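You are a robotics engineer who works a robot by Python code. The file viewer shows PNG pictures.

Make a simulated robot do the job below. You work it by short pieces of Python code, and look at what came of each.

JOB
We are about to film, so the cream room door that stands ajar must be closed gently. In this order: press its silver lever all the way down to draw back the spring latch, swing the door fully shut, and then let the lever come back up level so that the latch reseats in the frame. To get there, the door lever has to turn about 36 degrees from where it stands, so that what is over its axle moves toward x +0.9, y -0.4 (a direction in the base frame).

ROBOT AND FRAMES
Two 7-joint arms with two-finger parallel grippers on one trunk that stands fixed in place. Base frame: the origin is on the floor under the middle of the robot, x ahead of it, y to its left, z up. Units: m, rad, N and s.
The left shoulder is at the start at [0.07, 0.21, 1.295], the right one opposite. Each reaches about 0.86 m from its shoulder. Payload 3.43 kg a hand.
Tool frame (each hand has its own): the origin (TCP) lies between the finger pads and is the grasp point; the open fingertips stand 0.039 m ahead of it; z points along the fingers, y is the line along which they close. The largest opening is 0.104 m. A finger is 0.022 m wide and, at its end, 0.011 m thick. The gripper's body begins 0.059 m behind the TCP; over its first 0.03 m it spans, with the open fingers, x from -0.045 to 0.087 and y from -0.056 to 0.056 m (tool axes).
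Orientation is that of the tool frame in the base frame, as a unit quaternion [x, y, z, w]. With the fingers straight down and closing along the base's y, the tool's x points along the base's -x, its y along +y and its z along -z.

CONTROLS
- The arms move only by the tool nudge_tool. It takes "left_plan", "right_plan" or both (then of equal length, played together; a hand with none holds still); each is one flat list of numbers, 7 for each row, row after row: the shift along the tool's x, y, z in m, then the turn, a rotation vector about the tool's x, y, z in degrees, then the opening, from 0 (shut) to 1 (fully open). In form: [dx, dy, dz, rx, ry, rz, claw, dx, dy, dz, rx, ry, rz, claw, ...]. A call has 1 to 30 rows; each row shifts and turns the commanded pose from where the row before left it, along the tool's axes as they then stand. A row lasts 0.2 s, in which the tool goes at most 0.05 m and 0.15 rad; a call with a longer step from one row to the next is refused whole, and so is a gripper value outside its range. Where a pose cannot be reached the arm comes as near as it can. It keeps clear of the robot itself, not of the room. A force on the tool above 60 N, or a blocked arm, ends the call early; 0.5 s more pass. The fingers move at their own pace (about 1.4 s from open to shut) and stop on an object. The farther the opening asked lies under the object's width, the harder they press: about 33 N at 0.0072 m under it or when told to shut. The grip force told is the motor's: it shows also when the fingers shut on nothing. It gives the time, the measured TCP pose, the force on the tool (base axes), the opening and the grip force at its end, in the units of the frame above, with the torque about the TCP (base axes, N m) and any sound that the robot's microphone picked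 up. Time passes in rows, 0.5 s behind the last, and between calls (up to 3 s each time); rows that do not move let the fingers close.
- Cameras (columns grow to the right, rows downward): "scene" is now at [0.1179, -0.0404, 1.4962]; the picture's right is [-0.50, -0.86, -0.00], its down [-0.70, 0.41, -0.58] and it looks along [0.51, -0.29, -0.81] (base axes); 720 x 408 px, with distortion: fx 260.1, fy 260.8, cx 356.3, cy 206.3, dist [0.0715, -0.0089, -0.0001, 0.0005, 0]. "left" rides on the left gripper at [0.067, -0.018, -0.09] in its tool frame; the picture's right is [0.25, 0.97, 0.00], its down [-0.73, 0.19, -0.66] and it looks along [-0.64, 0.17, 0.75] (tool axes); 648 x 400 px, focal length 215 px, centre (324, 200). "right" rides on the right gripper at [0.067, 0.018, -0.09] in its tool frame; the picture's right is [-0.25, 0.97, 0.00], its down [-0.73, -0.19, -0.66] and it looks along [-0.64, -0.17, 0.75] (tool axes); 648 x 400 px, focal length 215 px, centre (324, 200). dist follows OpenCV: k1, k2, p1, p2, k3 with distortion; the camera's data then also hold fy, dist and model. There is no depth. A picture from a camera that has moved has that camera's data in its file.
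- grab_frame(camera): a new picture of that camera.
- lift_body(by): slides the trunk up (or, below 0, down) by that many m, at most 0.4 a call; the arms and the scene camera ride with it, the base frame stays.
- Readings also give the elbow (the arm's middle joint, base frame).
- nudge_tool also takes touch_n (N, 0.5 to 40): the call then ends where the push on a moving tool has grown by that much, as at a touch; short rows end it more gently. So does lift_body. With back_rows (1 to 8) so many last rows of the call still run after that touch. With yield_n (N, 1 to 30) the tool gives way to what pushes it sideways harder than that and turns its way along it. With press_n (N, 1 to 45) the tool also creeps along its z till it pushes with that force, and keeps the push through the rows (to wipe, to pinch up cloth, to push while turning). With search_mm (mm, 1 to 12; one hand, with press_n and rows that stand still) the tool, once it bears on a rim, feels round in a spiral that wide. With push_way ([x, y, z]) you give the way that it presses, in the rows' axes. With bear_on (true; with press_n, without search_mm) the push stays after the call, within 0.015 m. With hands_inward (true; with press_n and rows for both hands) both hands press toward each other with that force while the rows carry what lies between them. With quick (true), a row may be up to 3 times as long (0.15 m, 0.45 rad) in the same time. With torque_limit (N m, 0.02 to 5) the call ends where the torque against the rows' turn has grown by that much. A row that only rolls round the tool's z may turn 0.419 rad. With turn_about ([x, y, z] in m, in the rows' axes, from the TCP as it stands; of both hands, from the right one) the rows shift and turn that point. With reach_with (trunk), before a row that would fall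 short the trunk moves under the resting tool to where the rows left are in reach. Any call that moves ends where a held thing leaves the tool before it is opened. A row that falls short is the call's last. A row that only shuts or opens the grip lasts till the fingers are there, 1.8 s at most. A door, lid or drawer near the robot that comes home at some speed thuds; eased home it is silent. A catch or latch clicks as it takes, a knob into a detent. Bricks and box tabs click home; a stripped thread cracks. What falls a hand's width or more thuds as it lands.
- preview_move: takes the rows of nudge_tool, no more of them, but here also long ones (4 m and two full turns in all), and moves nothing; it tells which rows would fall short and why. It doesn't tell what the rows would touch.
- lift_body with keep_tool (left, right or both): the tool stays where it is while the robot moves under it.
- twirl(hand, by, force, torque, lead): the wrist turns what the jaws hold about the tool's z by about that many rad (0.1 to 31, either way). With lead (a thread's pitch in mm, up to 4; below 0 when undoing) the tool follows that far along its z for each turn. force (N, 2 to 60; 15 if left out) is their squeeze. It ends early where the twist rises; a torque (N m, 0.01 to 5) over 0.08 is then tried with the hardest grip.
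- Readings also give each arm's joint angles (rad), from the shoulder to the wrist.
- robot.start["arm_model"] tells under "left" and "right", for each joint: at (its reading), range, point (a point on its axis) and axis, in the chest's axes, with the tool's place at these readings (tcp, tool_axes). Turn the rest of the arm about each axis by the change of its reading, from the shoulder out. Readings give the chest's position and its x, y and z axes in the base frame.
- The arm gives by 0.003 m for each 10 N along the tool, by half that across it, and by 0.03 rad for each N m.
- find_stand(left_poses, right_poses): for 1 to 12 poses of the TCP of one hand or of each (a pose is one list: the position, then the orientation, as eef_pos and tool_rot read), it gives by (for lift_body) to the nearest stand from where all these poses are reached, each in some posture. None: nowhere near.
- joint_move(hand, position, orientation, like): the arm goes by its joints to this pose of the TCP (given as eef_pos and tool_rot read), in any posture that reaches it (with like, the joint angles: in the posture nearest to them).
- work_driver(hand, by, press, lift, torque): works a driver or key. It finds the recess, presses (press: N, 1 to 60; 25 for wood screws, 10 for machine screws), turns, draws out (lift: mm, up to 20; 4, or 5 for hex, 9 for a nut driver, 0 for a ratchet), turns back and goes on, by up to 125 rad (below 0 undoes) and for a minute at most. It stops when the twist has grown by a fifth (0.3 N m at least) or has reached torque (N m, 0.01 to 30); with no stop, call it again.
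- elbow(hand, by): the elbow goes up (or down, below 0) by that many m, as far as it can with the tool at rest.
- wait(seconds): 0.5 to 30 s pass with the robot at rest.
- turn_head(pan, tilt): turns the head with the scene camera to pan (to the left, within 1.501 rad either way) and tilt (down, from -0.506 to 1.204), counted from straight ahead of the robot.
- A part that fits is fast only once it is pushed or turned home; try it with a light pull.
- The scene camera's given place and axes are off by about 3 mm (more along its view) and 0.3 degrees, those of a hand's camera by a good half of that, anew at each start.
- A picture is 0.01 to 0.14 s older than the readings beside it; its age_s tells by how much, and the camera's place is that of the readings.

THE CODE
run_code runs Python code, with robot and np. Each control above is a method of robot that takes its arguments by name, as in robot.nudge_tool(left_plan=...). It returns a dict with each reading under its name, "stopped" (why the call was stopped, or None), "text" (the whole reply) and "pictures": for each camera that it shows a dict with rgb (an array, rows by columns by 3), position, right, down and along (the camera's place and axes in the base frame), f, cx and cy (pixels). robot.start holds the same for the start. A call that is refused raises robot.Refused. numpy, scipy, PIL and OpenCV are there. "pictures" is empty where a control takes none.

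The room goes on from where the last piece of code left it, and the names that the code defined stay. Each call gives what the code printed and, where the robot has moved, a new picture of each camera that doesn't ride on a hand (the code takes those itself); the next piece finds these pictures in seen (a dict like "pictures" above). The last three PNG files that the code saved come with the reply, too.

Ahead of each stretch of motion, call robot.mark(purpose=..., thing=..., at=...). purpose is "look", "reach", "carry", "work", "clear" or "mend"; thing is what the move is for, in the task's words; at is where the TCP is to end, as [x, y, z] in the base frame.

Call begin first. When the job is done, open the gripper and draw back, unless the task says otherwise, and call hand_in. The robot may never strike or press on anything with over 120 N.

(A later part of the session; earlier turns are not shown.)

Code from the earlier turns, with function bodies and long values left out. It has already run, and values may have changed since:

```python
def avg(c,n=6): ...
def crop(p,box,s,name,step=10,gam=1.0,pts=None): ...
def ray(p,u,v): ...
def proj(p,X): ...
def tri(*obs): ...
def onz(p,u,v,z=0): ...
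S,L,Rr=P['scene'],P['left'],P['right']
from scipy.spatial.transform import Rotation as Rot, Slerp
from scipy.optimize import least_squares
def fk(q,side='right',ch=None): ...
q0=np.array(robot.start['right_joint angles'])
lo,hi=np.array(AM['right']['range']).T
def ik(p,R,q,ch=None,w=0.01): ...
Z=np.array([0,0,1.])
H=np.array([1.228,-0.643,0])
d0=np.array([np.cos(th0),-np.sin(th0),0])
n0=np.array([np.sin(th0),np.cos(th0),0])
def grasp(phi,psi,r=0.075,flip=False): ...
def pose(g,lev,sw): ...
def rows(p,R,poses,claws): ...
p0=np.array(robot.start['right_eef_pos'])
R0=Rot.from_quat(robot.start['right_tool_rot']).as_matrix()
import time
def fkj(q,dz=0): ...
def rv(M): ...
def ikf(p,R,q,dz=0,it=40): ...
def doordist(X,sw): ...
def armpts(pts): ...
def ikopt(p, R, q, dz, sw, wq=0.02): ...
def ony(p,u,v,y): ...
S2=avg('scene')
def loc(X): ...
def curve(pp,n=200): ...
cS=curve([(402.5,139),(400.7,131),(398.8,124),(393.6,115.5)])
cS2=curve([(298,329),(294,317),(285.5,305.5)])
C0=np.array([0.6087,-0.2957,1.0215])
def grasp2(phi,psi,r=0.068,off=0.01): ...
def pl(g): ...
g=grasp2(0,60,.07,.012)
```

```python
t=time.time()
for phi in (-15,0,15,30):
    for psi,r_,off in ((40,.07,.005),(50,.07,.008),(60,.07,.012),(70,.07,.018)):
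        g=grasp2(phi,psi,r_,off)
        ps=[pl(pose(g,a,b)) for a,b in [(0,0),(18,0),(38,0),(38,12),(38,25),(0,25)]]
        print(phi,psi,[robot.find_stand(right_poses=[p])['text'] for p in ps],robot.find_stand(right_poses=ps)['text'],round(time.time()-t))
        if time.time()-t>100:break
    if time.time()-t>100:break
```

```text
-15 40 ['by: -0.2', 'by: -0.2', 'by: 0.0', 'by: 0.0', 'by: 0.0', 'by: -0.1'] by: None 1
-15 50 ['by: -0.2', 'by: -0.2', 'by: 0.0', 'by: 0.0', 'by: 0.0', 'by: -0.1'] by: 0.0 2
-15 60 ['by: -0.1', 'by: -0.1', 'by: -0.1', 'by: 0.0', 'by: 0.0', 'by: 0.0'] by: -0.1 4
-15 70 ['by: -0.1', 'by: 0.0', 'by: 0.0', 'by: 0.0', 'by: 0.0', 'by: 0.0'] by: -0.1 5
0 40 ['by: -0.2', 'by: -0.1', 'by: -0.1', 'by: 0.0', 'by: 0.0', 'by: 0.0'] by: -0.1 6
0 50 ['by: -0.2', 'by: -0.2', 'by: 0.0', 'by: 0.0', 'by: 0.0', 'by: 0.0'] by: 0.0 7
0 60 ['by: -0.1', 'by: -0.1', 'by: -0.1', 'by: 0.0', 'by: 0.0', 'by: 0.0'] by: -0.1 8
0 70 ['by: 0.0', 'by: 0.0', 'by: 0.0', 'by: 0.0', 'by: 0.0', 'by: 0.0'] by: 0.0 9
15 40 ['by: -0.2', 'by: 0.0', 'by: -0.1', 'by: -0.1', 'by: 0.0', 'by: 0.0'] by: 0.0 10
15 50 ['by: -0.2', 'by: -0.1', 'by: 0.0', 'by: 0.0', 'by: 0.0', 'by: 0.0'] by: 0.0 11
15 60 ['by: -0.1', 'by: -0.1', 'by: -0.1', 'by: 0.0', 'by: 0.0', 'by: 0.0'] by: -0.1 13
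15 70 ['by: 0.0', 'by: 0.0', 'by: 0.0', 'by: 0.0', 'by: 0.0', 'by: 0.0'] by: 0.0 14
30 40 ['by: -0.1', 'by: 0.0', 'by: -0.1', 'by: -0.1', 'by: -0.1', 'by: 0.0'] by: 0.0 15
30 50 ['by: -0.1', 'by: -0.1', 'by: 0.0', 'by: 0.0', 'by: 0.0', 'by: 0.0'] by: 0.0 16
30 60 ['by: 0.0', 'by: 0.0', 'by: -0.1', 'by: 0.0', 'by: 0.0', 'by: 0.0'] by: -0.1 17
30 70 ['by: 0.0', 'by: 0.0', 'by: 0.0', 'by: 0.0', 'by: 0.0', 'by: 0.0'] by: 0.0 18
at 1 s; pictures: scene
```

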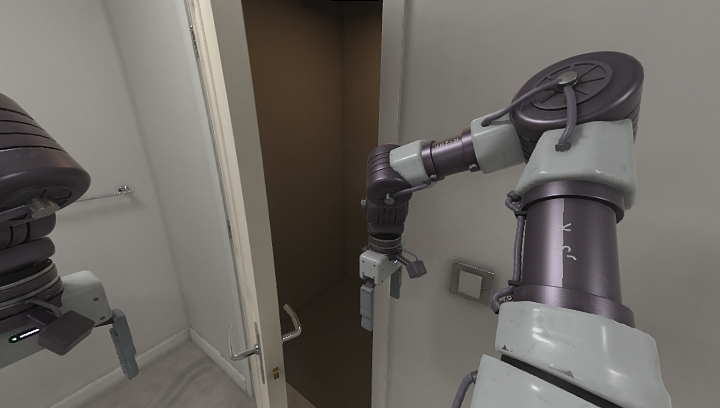

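```python
def spheres(q,dz=0):
    p,R,pts,J=fkj(q,dz);L_=[]
    for s in (.4,.7):L_.append((pts[1]+s*(pts[3]-pts[1]),.055,'ua'))
    L_.append((pts[3],.05,'el'))
    for s in (.3,.6):L_.append((pts[3]+s*(pts[4]-pts[3]),.04,'fa'))
    L_+=[(pts[4],.06,'w5'),(pts[5],.055,'w6'),(pts[6],.04,'w7')]
    for t_,r_,nm in [((0,.04,-.085),.035,'b'),((0,-.04,-.085),.035,'b'),((.07,.018,-.09),.025,'cam'),((0,.058,.03),.015,'f'),((0,-.058,.03),.015,'f'),((0,.06,-.02),.018,'f'),((0,-.06,-.02),.018,'f')]:
        L_.append((p+R@np.array(t_),r_,nm))
    return p,np.array([l[0] for l in L_]),np.array([l[1] for l in L_]),[l[2] for l in L_]
def segd(X,a,b):
    a=np.array(a);b=np.array(b);s=np.clip((X-a)@(b-a)/((b-a)@(b-a)),0,1);return np.linalg.norm(X-a-s[:,None]*(b-a),axis=1)
def clear(q):
    p,X,rr,nm=spheres(q)
    wall=X[:,1]+.64-rr; wall[2]+=1; wall[1]+=1
    door=doordist(X,0)-rr
    lev=np.minimum(segd(X,C0,C0-.155*n0),segd(X,C0,C0+.12*d0))-.008-rr
    lh=np.minimum(np.minimum(segd(X,[.51,-.13,1.23],[.51,-.01,1.23])-.015,segd(X,[.5,-.075,1.34],[.48,-.075,1.52])-.075),segd(X,[.51,-.13,1.23],[.51,-.13,1.33])-.015)-rr
    tor=segd(X[2:],[0.03,0,.7],[0.03,0,1.55])-.16-rr[2:]
    return p,np.array([wall.min(),door.min(),lev.min(),lh.min(),tor.min()])
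def jpath(qa,qb,n=30):
    o=[clear(qa+(qb-qa)*s) for s in np.linspace(0,1,n)];Pp=np.array([x[0] for x in o]);c=np.array([x[1] for x in o])
    return c.min(0).round(3),round(segd(Pp,Pp[0],Pp[-1]).max(),3),round(min(Pp[0,2],Pp[-1,2])-Pp[:,2].min(),3),Pp
g=grasp2(0,65,.07,.015)
for pos in [(0.54,-0.21,1.025),(0.48,-0.2,1.04),(0.44,-0.2,1.06),(0.44,-0.25,1.06),(0.4,-0.2,1.06)]:
  for yaw in (0,20,40):
    R=Rot.from_rotvec(Z*np.radians(yaw)).as_matrix()@g[1]
    q,ok,pts=ikopt(np.array(pos),R,np.array([0.2,0.2,-0.4,1.7,1.0,0,1.4]),0,0,0.02)
    print(pos,yaw,ok,q.round(2),pts[3].round(2),jpath(q0,q)[:3])
```

```text
(0.54, -0.21, 1.025) 0 True [ 0.19 -0.34 -0.38  1.67  1.24  0.11  1.12] [ 0.16 -0.08  0.98] (array([ 0.049, -0.035, -0.017,  0.108, -0.057]), np.float64(0.126), np.float64(0.0))
(0.54, -0.21, 1.025) 20 True [ 0.07 -0.06 -0.52  1.92  1.08 -0.2   1.18] [ 0.12 -0.17  0.94] (array([ 0.053, -0.018, -0.003,  0.095, -0.014]), np.float64(0.078), np.float64(0.0))
(0.54, -0.21, 1.025) 40 True [ 0.01  0.27 -0.56  2.06  0.81 -0.41  1.49] [ 0.1  -0.29  0.95] (array([ 0.055, -0.017,  0.011,  0.112,  0.073]), np.float64(0.047), np.float64(0.0))
(0.48, -0.2, 1.04) 0 True [ 0.02 -0.36 -0.47  1.9   1.25  0.16  0.99] [ 0.1  -0.07  0.97] (array([ 0.053, -0.011,  0.042,  0.057, -0.106]), np.float64(0.107), np.float64(0.0))
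(0.48, -0.2, 1.04) 20 True [-0.08 -0.09 -0.58  2.13  1.1  -0.14  1.04] [ 0.07 -0.16  0.94] (array([ 0.056,  0.019,  0.058,  0.052, -0.045]), np.float64(0.072), np.float64(0.0))
(0.48, -0.2, 1.04) 40 True [-0.08  0.32 -0.72  2.26  1.02 -0.39  1.33] [ 0.07 -0.3   0.95] (array([0.059, 0.021, 0.069, 0.075, 0.016]), np.float64(0.055), np.float64(0.0))
(0.44, -0.2, 1.06) 0 True [-0.08 -0.36 -0.55  2.08  1.25  0.19  0.87] [ 0.07 -0.07  0.97] (array([ 0.056,  0.031,  0.089,  0.036, -0.13 ]), np.float64(0.099), np.float64(0.0))
(0.44, -0.2, 1.06) 20 True [-0.18 -0.11 -0.63  2.29  1.11 -0.11  0.91] [ 0.03 -0.15  0.95] (array([ 0.059,  0.054,  0.104,  0.039, -0.064]), np.float64(0.074), np.float64(0.0))
(0.44, -0.2, 1.06) 40 True [-0.34  0.04 -0.39  2.41  0.6  -0.38  1.22] [-0.02 -0.21  0.95] (array([ 0.062,  0.069,  0.118,  0.066, -0.015]), np.float64(0.072), np.float64(0.026))
(0.44, -0.25, 1.06) 0 True [-0.07 -0.27 -0.46  2.17  1.21  0.07  0.87] [ 0.07 -0.1   0.96] (array([ 0.057,  0.002,  0.082,  0.035, -0.1  ]), np.float64(0.125), np.float64(0.0))
(0.44, -0.25, 1.06) 20 True [-0.19 -0.02 -0.51  2.35  1.05 -0.23  0.99] [ 0.03 -0.19  0.94] (array([ 0.061,  0.036,  0.089,  0.038, -0.027]), np.float64(0.096), np.float64(0.0))
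(0.44, -0.25, 1.06) 40 True [-0.38  0.05 -0.11  2.42  0.32 -0.44  1.43] [-0.03 -0.22  0.96] (array([0.063, 0.064, 0.105, 0.072, 0.016]), np.float64(0.062), np.float64(0.018))
(0.4, -0.2, 1.06) 0 True [-0.2  -0.35 -0.62  2.19  1.24  0.25  0.85] [ 0.03 -0.07  0.97] (array([ 0.057,  0.06 ,  0.113,  0.053, -0.138]), np.float64(0.097), np.float64(0.0))
(0.4, -0.2, 1.06) 20 True [-0.3  -0.1  -0.68  2.38  1.09 -0.04  0.89] [-0.01 -0.16  0.95] (array([ 0.061,  0.08 ,  0.126,  0.063, -0.083]), np.float64(0.076), np.float64(0.014))
(0.4, -0.2, 1.06) 40 True [-0.48  0.03 -0.39  2.48  0.57 -0.31  1.2 ] [-0.07 -0.21  0.97] (array([ 0.064,  0.096,  0.137,  0.088, -0.042]), np.float64(0.078), np.float64(0.04))
at 1 s; pictures: none, as the robot has not moved
```

```python
from scipy.optimize import minimize
qg,ok,_=ikopt(*g,np.array([0.52,-0.13,-0.22,1.22,1.13,-0.08,1.41]),0,0,0.05)
def cost(q):
    c,dev,sink,Pp=jpath_raw(q0,q,16)
    return np.r_[30*np.maximum(0,np.array([.05,.07,.07,.06,.05])-c),30*max(0,dev-.15),30*max(0,sink-.02),.3*(q-qg)*[1,1,1,1,.5,.5,.5],3*(Pp[-1]-(g[0]+.08*n0-.06*d0))]
def jpath_raw(qa,qb,n=30):
    o=[clear(qa+(qb-qa)*s) for s in np.linspace(0,1,n)];Pp=np.array([x[0] for x in o]);c=np.array([x[1] for x in o])
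    return c.min(0),segd(Pp,Pp[0],Pp[-1]).max(),min(Pp[0,2],Pp[-1,2])-Pp[:,2].min(),Pp
for qi in ([0.01,0.27,-0.7,2.06,0.6,-0.41,1.49],[0.2,0.0,-0.5,1.7,0.3,0,1.4]):
    s=least_squares(cost,qi,max_nfev=40,diff_step=1e-3);q=s.x
    p,R,pts,J=fkj(q);print(s.cost,q.round(3),p.round(3),'\n',R.round(2),pts[3].round(2),jpath(q0,q)[:3])
    print(jpath(q0,q,11)[3].round(3))
```

```text
0.17292121727957097 [-0.187  0.154 -0.187  1.941  0.096  0.289  2.333] [ 0.504 -0.172  1.049] 
 [[-0.39 -0.24  0.89]
 [ 0.74 -0.66  0.15]
 [ 0.55  0.71  0.44]] [ 0.03 -0.26  0.94] (array([0.053, 0.067, 0.114, 0.099, 0.05 ]), np.float64(0.067), np.float64(0.009))
[[ 0.331 -0.483  1.198]
 [ 0.356 -0.448  1.141]
 [ 0.379 -0.404  1.096]
 [ 0.401 -0.356  1.065]
 [ 0.421 -0.309  1.047]
 [ 0.44  -0.266  1.04 ]
 [ 0.457 -0.231  1.041]
 [ 0.473 -0.205  1.046]
 [ 0.487 -0.188  1.051]
 [ 0.498 -0.178  1.053]
 [ 0.504 -0.172  1.049]]
0.16459129349253485 [-0.158  0.147 -0.118  1.867 -0.037  0.357  2.598] [ 0.513 -0.171  1.039] 
 [[-0.49 -0.09  0.87]
 [ 0.53 -0.82  0.22]
 [ 0.69  0.57  0.45]] [ 0.04 -0.26  0.94] (array([0.052, 0.067, 0.106, 0.115, 0.05 ]), np.float64(0.061), np.float64(0.0))
[[ 0.331 -0.483  1.198]
 [ 0.357 -0.45   1.144]
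 [ 0.381 -0.408  1.101]
 [ 0.403 -0.363  1.07 ]
 [ 0.424 -0.319  1.051]
 [ 0.444 -0.278  1.042]
 [ 0.462 -0.243  1.04 ]
 [ 0.479 -0.216  1.042]
 [ 0.493 -0.197  1.044]
 [ 0.505 -0.182  1.044]
 [ 0.513 -0.171  1.039]]
at 1 s; pictures: none, as the robot has not moved
```

```python
Rw=Rot.from_rotvec(Z*np.radians(35)).as_matrix()@g[1]
def cost(q):
    c,dev,sink,Pp=jpath_raw(q0,q,16);R=fkj(q)[1]
    return np.r_[30*np.maximum(0,np.array([.05,.06,.07,.06,.05])-c),.3*(q-qg)*[1,1,1,1,.3,.3,.3],3*(Pp[-1]-(g[0]+.08*n0-.06*d0)),.8*rv(R@Rw.T)]
s=least_squares(cost,[-0.187,0.154,-0.187,1.941,0.096,0.289,2.0],max_nfev=60,diff_step=1e-3);qw=s.x
pw,Rw1,pts,J=fkj(qw);print(s.cost,qw.round(3),pw.round(3),'\n',Rw1.round(2),pts[3].round(2),jpath(q0,qw)[:3])
for s_ in np.linspace(0,1,11):
    q=q0+(qw-q0)*s_;p,X,rr,nm=spheres(q);dd=doordist(X,0)-rr
    print(round(s_,1),p.round(3),clear(q)[1].round(3),nm[dd.argmin()],X[2].round(3))
```

```text
0.23050183667655696 [-0.285  0.171 -0.218  2.142  0.271 -0.073  1.653] [ 0.483 -0.204  1.036] 
 [[-0.01 -0.2   0.98]
 [ 1.   -0.05  0.  ]
 [ 0.05  0.98  0.2 ]] [-0.   -0.26  0.95] (array([0.058, 0.056, 0.106, 0.097, 0.049]), np.float64(0.06), np.float64(0.002))
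0.0 [ 0.331 -0.483  1.198] [0.079 0.161 0.235 0.277 0.26 ] w5 [ 0.099 -0.465  1.543]
0.1 [ 0.357 -0.447  1.135] [0.094 0.144 0.177 0.282 0.308] f [ 0.104 -0.513  1.481]
0.2 [ 0.38  -0.399  1.086] [0.071 0.123 0.123 0.254 0.304] f [ 0.106 -0.546  1.41 ]
0.3 [ 0.4   -0.346  1.054] [0.058 0.071 0.11  0.224 0.285] f [ 0.102 -0.564  1.334]
0.4 [ 0.42  -0.296  1.038] [0.062 0.057 0.112 0.192 0.263] f [ 0.095 -0.564  1.256]
0.5 [ 0.438 -0.252  1.034] [0.08  0.061 0.119 0.161 0.235] f [ 0.083 -0.548  1.18 ]
0.6 [ 0.454 -0.221  1.039] [0.114 0.068 0.115 0.133 0.213] f [ 0.067 -0.515  1.11 ]
0.7 [ 0.469 -0.202  1.047] [0.161 0.082 0.113 0.11  0.2  ] f [ 0.05  -0.468  1.05 ]
0.8 [ 0.479 -0.196  1.052] [0.218 0.094 0.11  0.098 0.162] f [ 0.032 -0.409  1.002]
0.9 [ 0.485 -0.199  1.049] [0.283 0.102 0.106 0.101 0.108] f [ 0.014 -0.34   0.968]
1.0 [ 0.483 -0.204  1.036] [0.353 0.101 0.109 0.122 0.049] f [-0.001 -0.265  0.951]
at 1 s; pictures: none, as the robot has not moved
```

```python
robot.mark(purpose="reach",thing="silver lever of the cream door",at=[float(x) for x in g[0]])
r=robot.joint_move(hand='right',position=[float(x) for x in pw],orientation=[float(x) for x in Rot.from_matrix(Rw1).as_quat()],like=[float(x) for x in qw])
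print(r['text'])
R1=avg('right');L1=avg('left')
crop(R1,(0,0,648,400),2,'a.png',step=40,gam=.8)
crop(L1,(0,0,648,400),2,'b.png',step=40,gam=.8)
```

```text
Traceback (most recent call last):
  File "code17", line 3, in <module>
    r=robot.joint_move(hand='right',position=[float(x) for x in pw],orientation=[float(x) for x in Rot.from_matrix(Rw1).as_quat()],like=[float(x) for x in qw])
Refused: it found no way there; nothing moved
at 1 s; pictures: scene
```

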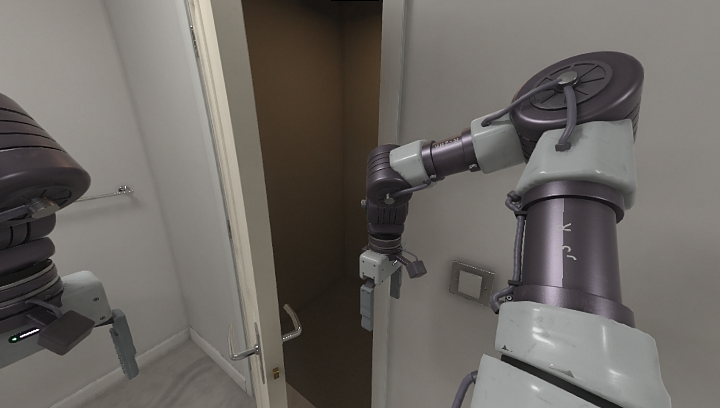

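```python
print(robot.find_stand(right_poses=[pl((pw,Rw1))])['text'])
def ortho(R):return Rot.from_matrix(R).as_matrix()
ps=[(lambda f:(f[0],ortho(f[1])))(fkj(q0+(qw-q0)*s_)) for s_ in np.linspace(0,1,11)[1:]]
pre=(g[0]+.05*n0-.035*d0,Rot.from_rotvec(Z*np.radians(15)).as_matrix()@g[1])
ps2=ps+[pre,g,pose(g,18,0),pose(g,38,0),pose(g,38,12),pose(g,38,25),pose(g,0,25)]
print(robot.preview_move(right_plan=rows(p0,R0,ps2,[1]*len(ps2)))['text'])
```

```text
by: 0.0
every row is in reach
at 1 s; pictures: scene
```

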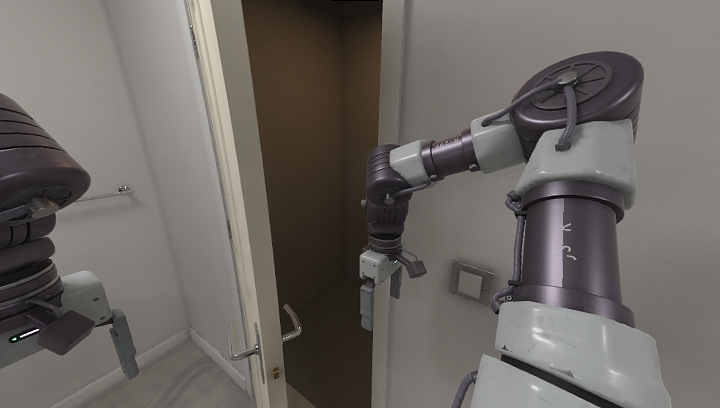

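```python
from scipy.interpolate import CubicSpline
from scipy.spatial.transform import RotationSpline
def yawR(a):return Rot.from_rotvec(Z*np.radians(a)).as_matrix()
def ease(n,ramp=3):
    v=np.minimum(1,np.minimum(np.arange(1,n+1),np.arange(n,0,-1))/(ramp+.5));return np.cumsum(v)/v.sum()
def smooth(wps,n,ramp=3):
    Pp=np.array([w[0] for w in wps]);Rs=Rot.from_matrix([w[1] for w in wps])
    ds=np.hypot(np.linalg.norm(np.diff(Pp,axis=0),axis=1)/.05,(Rs[:-1].inv()*Rs[1:]).magnitude()/.15);s=np.r_[0,np.cumsum(ds)]/ds.sum()
    cs=CubicSpline(s,Pp,bc_type='natural');rs=RotationSpline(s,Rs)
    return [(cs(u),rs(min(u,1)).as_matrix()) for u in ease(n,ramp)]
def handclear(p,R):
    T=[((0,.04,-.085),.035),((0,-.04,-.085),.035),((.07,.018,-.09),.025),((0,.058,.03),.015),((0,-.058,.03),.015),((0,.06,-.02),.018),((0,-.06,-.02),.018),((0,0,-.2),.055)]
    X=np.array([p+R@np.array(t) for t,_ in T]);rr=np.array([x for _,x in T])
    return (doordist(X,0)-rr).min(),(np.minimum(segd(X,C0,C0-.155*n0),segd(X,C0,C0+.12*d0))-.008-rr).min(),(X[:,1]+.635-rr).min()
W1=(np.array([0.545,-0.222,1.024]),yawR(28)@g[1])
wps=[(p0,R0),(ps[1][0],ps[1][1]),(np.array([0.415,-0.29,1.04]),ps[3][1]),(np.array([0.465,-0.228,1.028]),ps[6][1]),W1]
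path=smooth(wps,26)
rw=np.array(rows(p0,R0,path,[1]*26)).reshape(-1,7)
print(np.linalg.norm(rw[:,:3],axis=1).max(),np.radians(np.linalg.norm(rw[:,3:6],axis=1)).max(),np.linalg.norm(rw[:,3:6],axis=1).sum(),np.degrees(Rot.from_matrix(R0.T@W1[1]).magnitude()))
print(np.array([handclear(*x) for x in path]).min(0))
for x in path[::3]:print(x[0].round(3),x[1][:,2].round(2),x[1][:,1].round(2))
pre=(g[0]+.04*n0-.045*d0,yawR(10)@g[1])
tail=[pre,g,pose(g,18,0),pose(g,38,0),pose(g,38,12),pose(g,38,26),pose(g,0,26)]
ps2=path[1::2]+tail
print(robot.preview_move(right_plan=rows(p0,R0,ps2,[1]*len(ps2)))['text'])
print(robot.preview_move(right_plan=rows(p0,R0,path,[1]*len(path)))['text'])
```

```text
0.030520989301242092 0.14298898546265124 171.41107625524134 133.3677080758227
[0.06255754 0.06793637 0.07577812]
[ 0.338 -0.481  1.188] [ 0.01  0.03 -1.  ] [-0.01  1.    0.03]
[ 0.361 -0.441  1.128] [ 0.11  0.25 -0.96] [-0.12  0.96  0.24]
[ 0.387 -0.377  1.072] [ 0.23  0.51 -0.83] [-0.24  0.86  0.46]
[ 0.411 -0.302  1.043] [ 0.38  0.71 -0.6 ] [-0.32  0.7   0.63]
[ 0.435 -0.252  1.031] [ 0.56  0.79 -0.26] [-0.36  0.51  0.78]
[ 0.462 -0.229  1.028] [0.75 0.66 0.05] [-0.36  0.34  0.87]
[ 0.49  -0.221  1.027] [0.92 0.35 0.16] [-0.26  0.25  0.93]
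[ 0.519 -0.22   1.025] [ 0.99 -0.04  0.11] [-0.1   0.14  0.98]
[ 0.542 -0.222  1.024] [ 0.94 -0.34  0.01] [-0.01  0.02  1.  ]
every row is in reach
every row is in reach
at 1 s; pictures: scene
```

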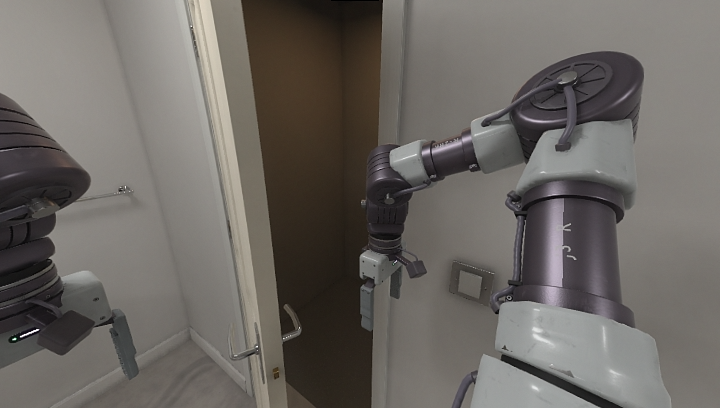

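```python
W1=(np.array([0.558,-0.222,1.024]),yawR(36)@g[1])
wps[-1]=W1;path=smooth(wps,26)
ps2=path[1::2]+tail
t_=robot.preview_move(right_plan=rows(p0,R0,ps2,[1]*len(ps2)))['text'];print(t_,np.array([handclear(*x) for x in path]).min(0))
def show(r):
    print('stopped:',r['stopped']);print('\n'.join(l for l in r['text'].split('\n') if not l.startswith(('left_','head','chest axes','trunk'))))
if t_.startswith('every'):
    robot.mark(purpose="reach",thing="silver lever of the cream door",at=[float(x) for x in g[0]])
    r=robot.nudge_tool(right_plan=rows(p0,R0,path,list(np.linspace(1,.7,26))));show(r);cmd=path[-1]
    R1=avg('right');L1=avg('left')
    mp=[C0,C0+.07*d0,C0+.12*d0,C0-.05*n0]
    crop(R1,(0,0,648,400),2,'a.png',step=40,gam=.8,pts=[proj(R1,x) for x in mp])
    crop(L1,(0,0,648,400),2,'b.png',step=40,gam=.8,pts=[proj(L1,x) for x in mp])
```

```text
every row is in reach [0.0621012  0.0662245  0.07564744]
stopped: None
time_s: 7.9
right_eef_pos: [0.5574, -0.2215, 1.0233]
right_tool_rot: [0.559, 0.437, 0.435, 0.555]
right_force: [0.5, 0.1, 1.1]
right_ft_torque: [-0.01, 0.0, 0.02]
right_gripper_width: 0.072
right_grip_force: 0.1
right_joint angles: [-0.014, 0.112, -0.382, 2.019, 0.679, -0.375, 1.405]
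right_elbow: [0.0934, -0.2379, 0.942]
right joints allow a turn about the tool's z of: [1.571, -4.538]
chest position: [0.0035, -0.0016, 1.2954]
at 8 s; pictures: scene, a.png, b.png
```

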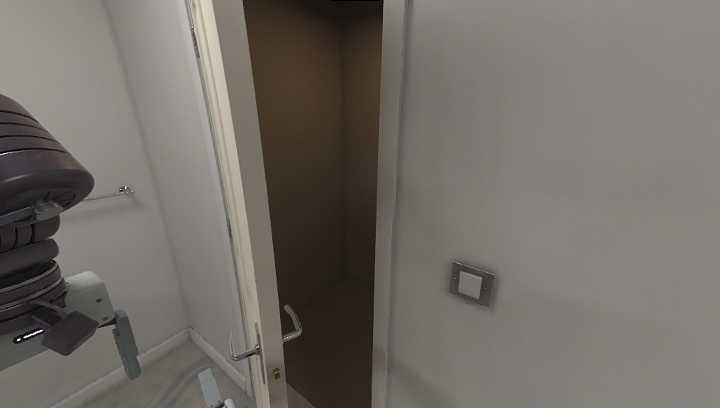

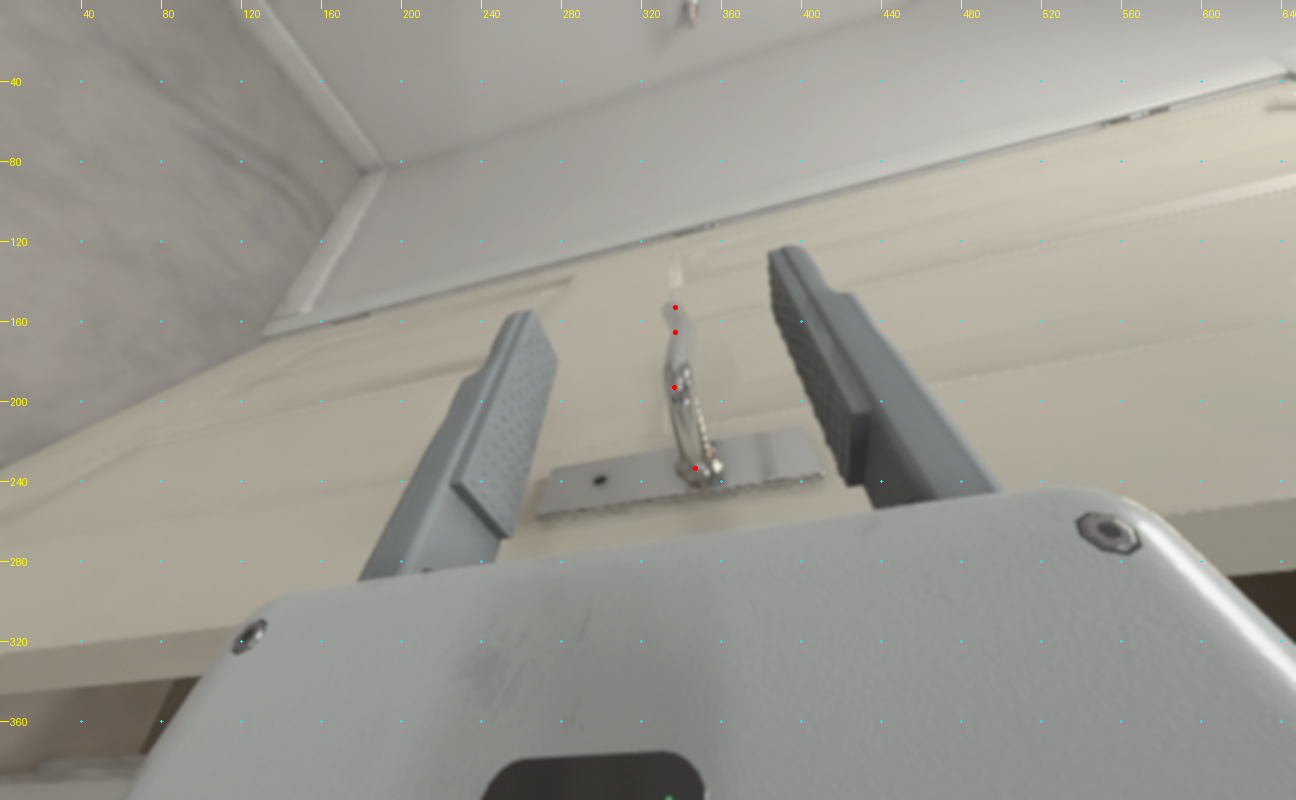

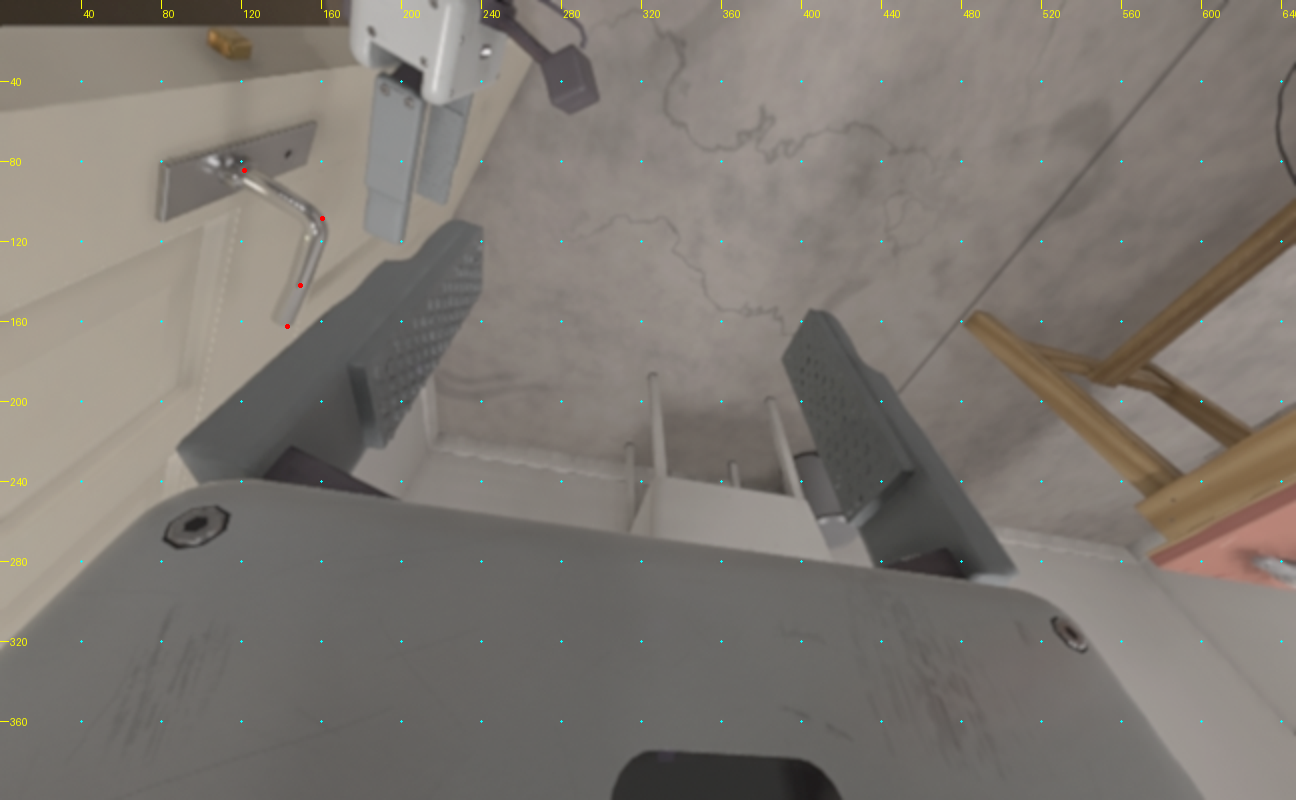

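```python
crop(R1,(260,140,420,270),8,'a.png',gam=1.2,pts=[proj(R1,x) for x in mp])
crop(L1,(65,50,185,175),9,'b.png',gam=.7,pts=[proj(L1,x) for x in mp])
hp=[proj(R1,H+Z*z) for z in np.arange(0,2.1,.1)]
crop(R1,(110,20,648,190),3,'c.png',step=20,pts=hp)
```

```text
at 8 s; pictures: a.png, b.png, c.png
```

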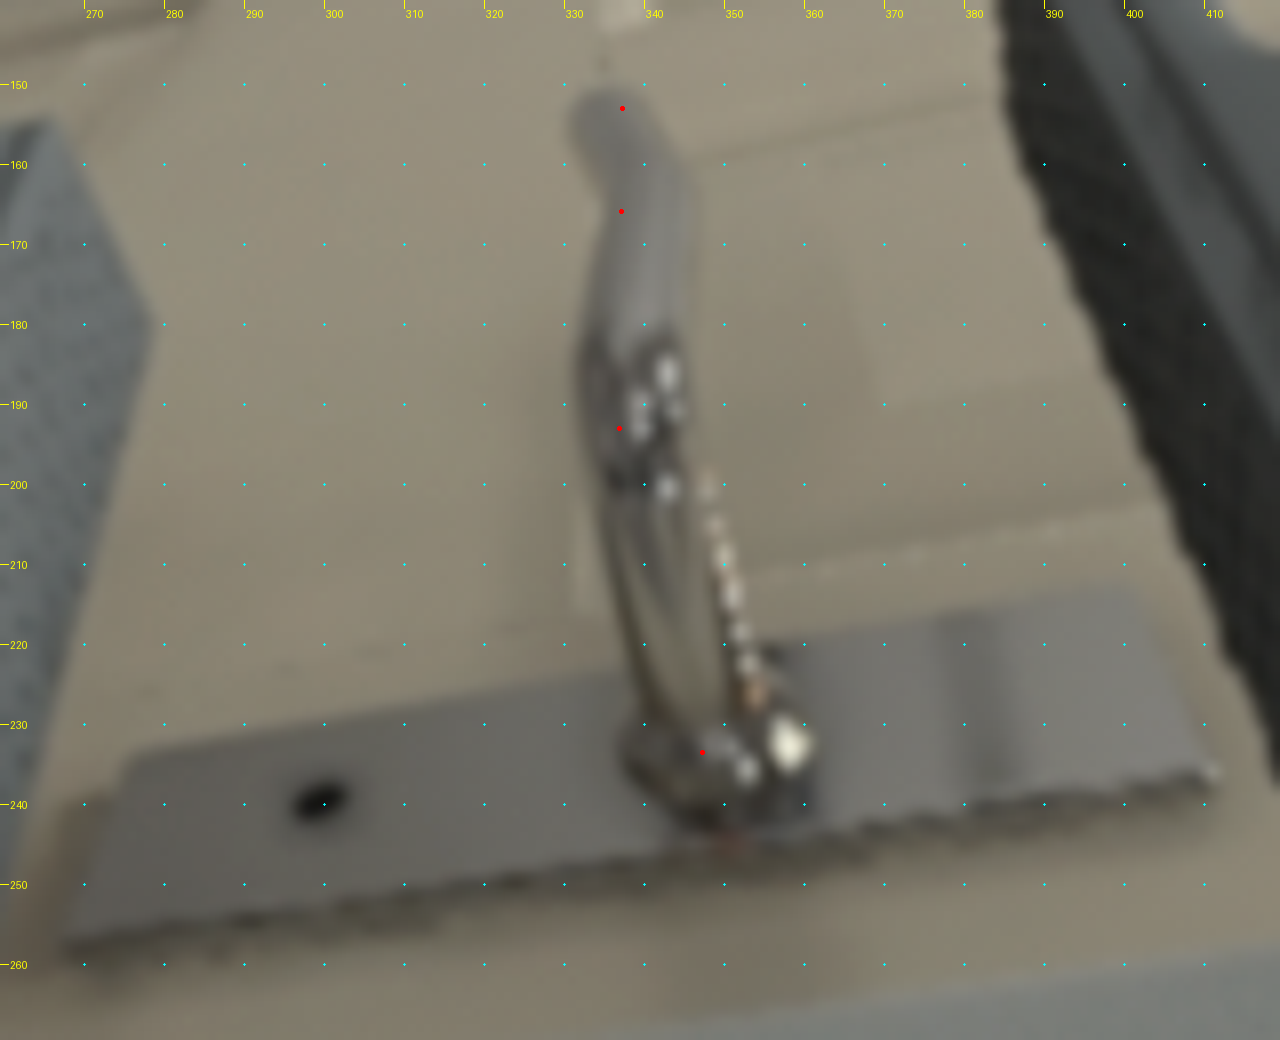

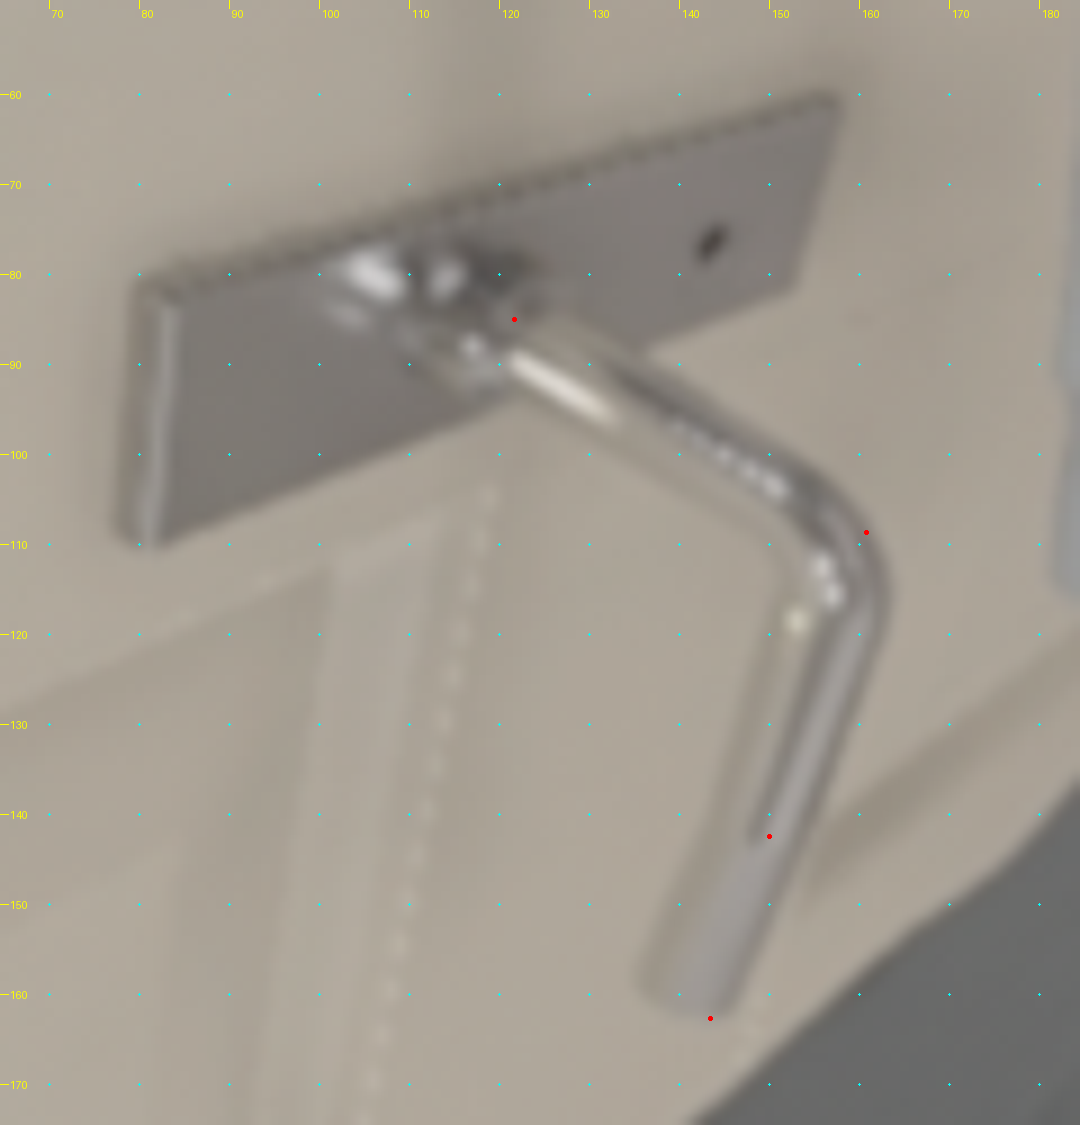

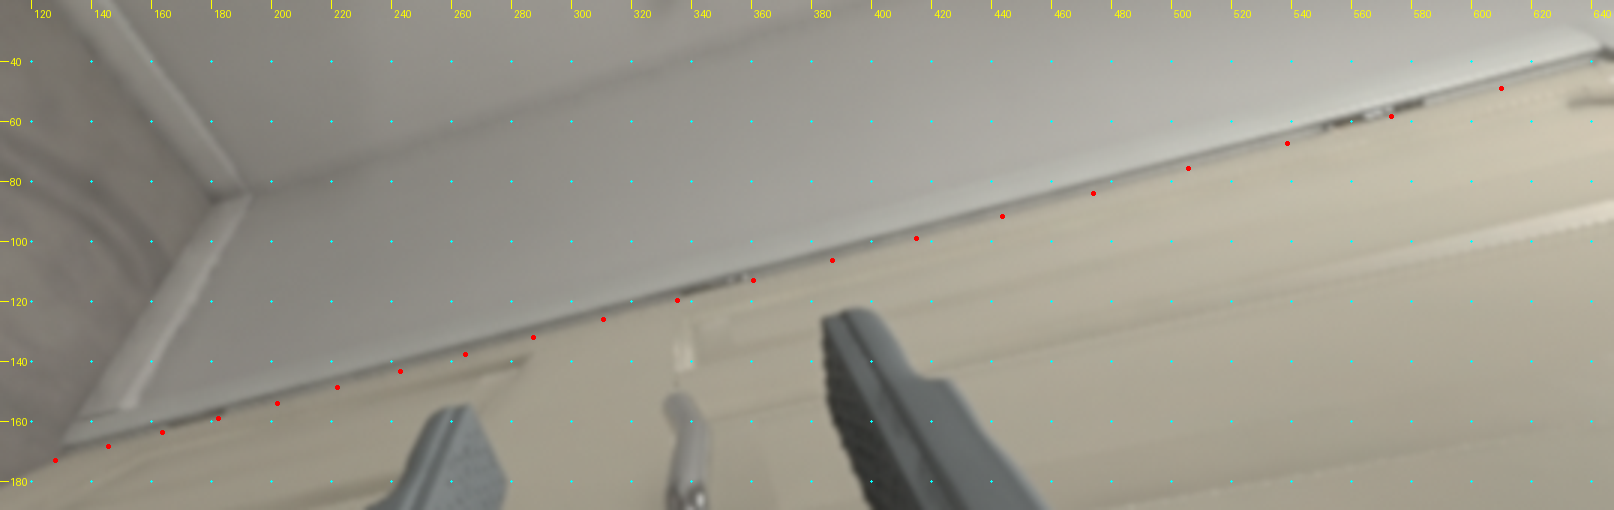

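```python
for nm,a,b in [('key',(143.6,76.6),(299.5,239.7)),('top near',(84,82.5),(410.5,236)),('top far',(82.3,110),(400.5,212.5)),('bot near',(158.3,61),(267,257)),('bot far',(153,82),(276,233.5))]:
    X,e=tri((L1,*a),(R1,*b));print(nm,loc(X),e)
cR=curve([(347.5,230),(344,215),(341,200),(339,188),(339.3,178),(340.6,168),(340.2,163),(335.3,154.5)])
for uv in [(125,89.5),(135,95),(145,101),(157.3,118),(153.4,130),(149.4,140),(145.2,150),(141.2,159)]:
    b=min((tri((L1,*uv),(R1,*w)) for w in cR),key=lambda x:x[1][0]);print(uv,loc(b[0]),b[1])
print('hinge',tri((S,347,19),(R1,347,114.7)),tri((S,350.5,165),(R1,175,159)))
for uv in [(347,114.7),(175,159),(567,57.8)]:print([ony(R1,*uv,y) for y in (-.63,-.64)])
```

```text
key [ 0.0039 -0.0521 -0.0547] [0.001, 0.001]
top near [-0.0177 -0.0523  0.0597] [0.0011, 0.0011]
top far [ 0.0207 -0.0513  0.0599] [0.0012, 0.0012]
bot near [-0.0156 -0.0532 -0.0888] [0.0014, 0.0014]
bot far [ 0.0239 -0.0526 -0.0886] [0.0011, 0.0011]
(125, 89.5) [ 0.0032 -0.0451  0.0007] [0.0, 0.0]
(135, 95) [ 0.0023 -0.0327  0.001 ] [0.0001, 0.0001]
(145, 101) [ 0.002  -0.0198  0.0014] [0.0, 0.0]
(157.3, 118) [0.0169 0.0002 0.0021] [0.0, 0.0]
(153.4, 130) [0.0406 0.0004 0.003 ] [0.0, 0.0]
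(149.4, 140) [ 0.0622 -0.0002  0.0041] [0.0, 0.0]
(145.2, 150) [ 0.0879 -0.0022  0.0027] [0.0001, 0.0001]
(141.2, 159) [ 0.1159 -0.0051 -0.0015] [0.0001, 0.0001]
hinge (array([ 1.2422, -0.6476,  1.0476]), [0.0024, 0.0024]) (array([ 1.1222, -0.5738,  0.3634]), [0.0122, 0.0122])
[array([ 1.2202, -0.63  ,  1.0481]), array([ 1.235 , -0.64  ,  1.0482])]
[array([ 1.2219, -0.63  ,  0.2754]), array([ 1.2368, -0.64  ,  0.2599])]
[array([ 1.2199, -0.63  ,  1.7697]), array([ 1.2347, -0.64  ,  1.7844])]
at 8 s; pictures: none, as the robot has not moved
```

```python
C0=np.array([0.6087,-0.2957,1.0215])+.003*d0+.001*Z; H=np.array([1.231,-0.641,0])
for psi,r_,off in ((55,.07,.011),(60,.07,.013),(65,.07,.015)):
    g=grasp2(0,psi,r_,off);g=(g[0]+.002*Z,g[1])
    pre=(g[0]+.022*n0-.045*d0,yawR(13)@g[1])
    tail=[pre,g,pose(g,14,0),pose(g,28,0),pose(g,42,0),pose(g,42,8),pose(g,42,16),pose(g,42,26),pose(g,20,26),pose(g,0,26)]
    print(psi,robot.preview_move(right_plan=rows(*cmd,tail,[.5]*len(tail)))['text'])
```

```text
55 every row is in reach
60 every row is in reach
65 every row is in reach
at 8 s; pictures: scene
```

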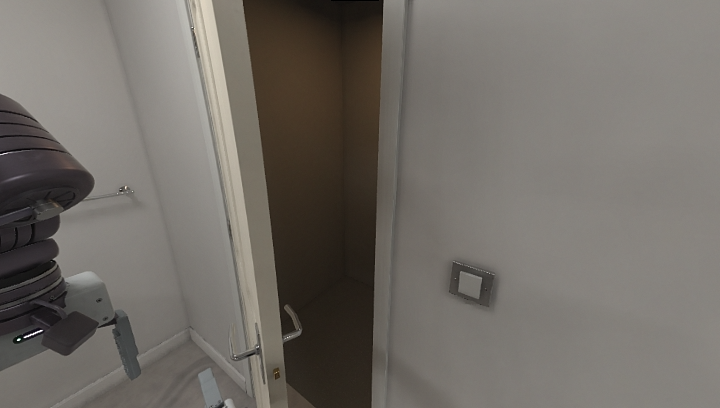

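```python
g=grasp2(0,60,.07,.013);g=(g[0]+.002*Z,g[1])
pre=(g[0]+.02*n0-.048*d0,yawR(15)@g[1])
path=smooth([cmd,pre,g],13)
LP=np.array([C0+s*d0 for s in np.linspace(0,.12,13)]+[C0-s*n0 for s in np.linspace(0,.05,6)])
mz=[((LP-p)@R)[:,2].min() for p,R in path];print(np.round(mz,3))
ft=min(doordist(np.array([p+R@[-.011,0,.039],p+R@[-.045,0,-.059]]),0).min() for p,R in path);print(ft)
assert min(mz)>-0.05 and ft>.025
robot.mark(purpose="reach",thing="silver lever of the cream door",at=[float(x) for x in g[0]])
r=robot.nudge_tool(right_plan=rows(*cmd,path,list(np.linspace(.68,.32,13))));show(r);cmd=path[-1];print(g[0],pl(g)[3:])
R2=avg('right',3);L2=avg('left',3)
crop(R2,(0,0,648,400),2,'a.png',step=40)
crop(L2,(40,0,300,220),5,'b.png',step=20,gam=.8)
```

```text
[ 0.059  0.055  0.049  0.042  0.031  0.019  0.007 -0.004 -0.016 -0.028
 -0.038 -0.044 -0.048]
0.03142645514088907
stopped: None
time_s: 11.2
right_eef_pos: [0.6669, -0.3145, 1.0247]
right_tool_rot: [0.674, 0.216, 0.212, 0.674]
right_force: [-0.3, -0.3, 1.0]
right_ft_torque: [0.01, 0.03, 0.02]
right_gripper_width: 0.0335
right_grip_force: 0.1
right_joint angles: [0.567, -0.213, -0.098, 1.168, 1.138, 0.042, 1.347]
right_elbow: [0.2843, -0.1341, 1.0184]
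right joints allow a turn about the tool's z of: [0.175, -4.538]
chest position: [0.0057, -0.0013, 1.2944]
[ 0.66740397 -0.31590216  1.0245    ] [0.6743797232066278, 0.21263110997159385, 0.21263110997159385, 0.6743797232066278]
at 11 s; pictures: scene, a.png, b.png
```

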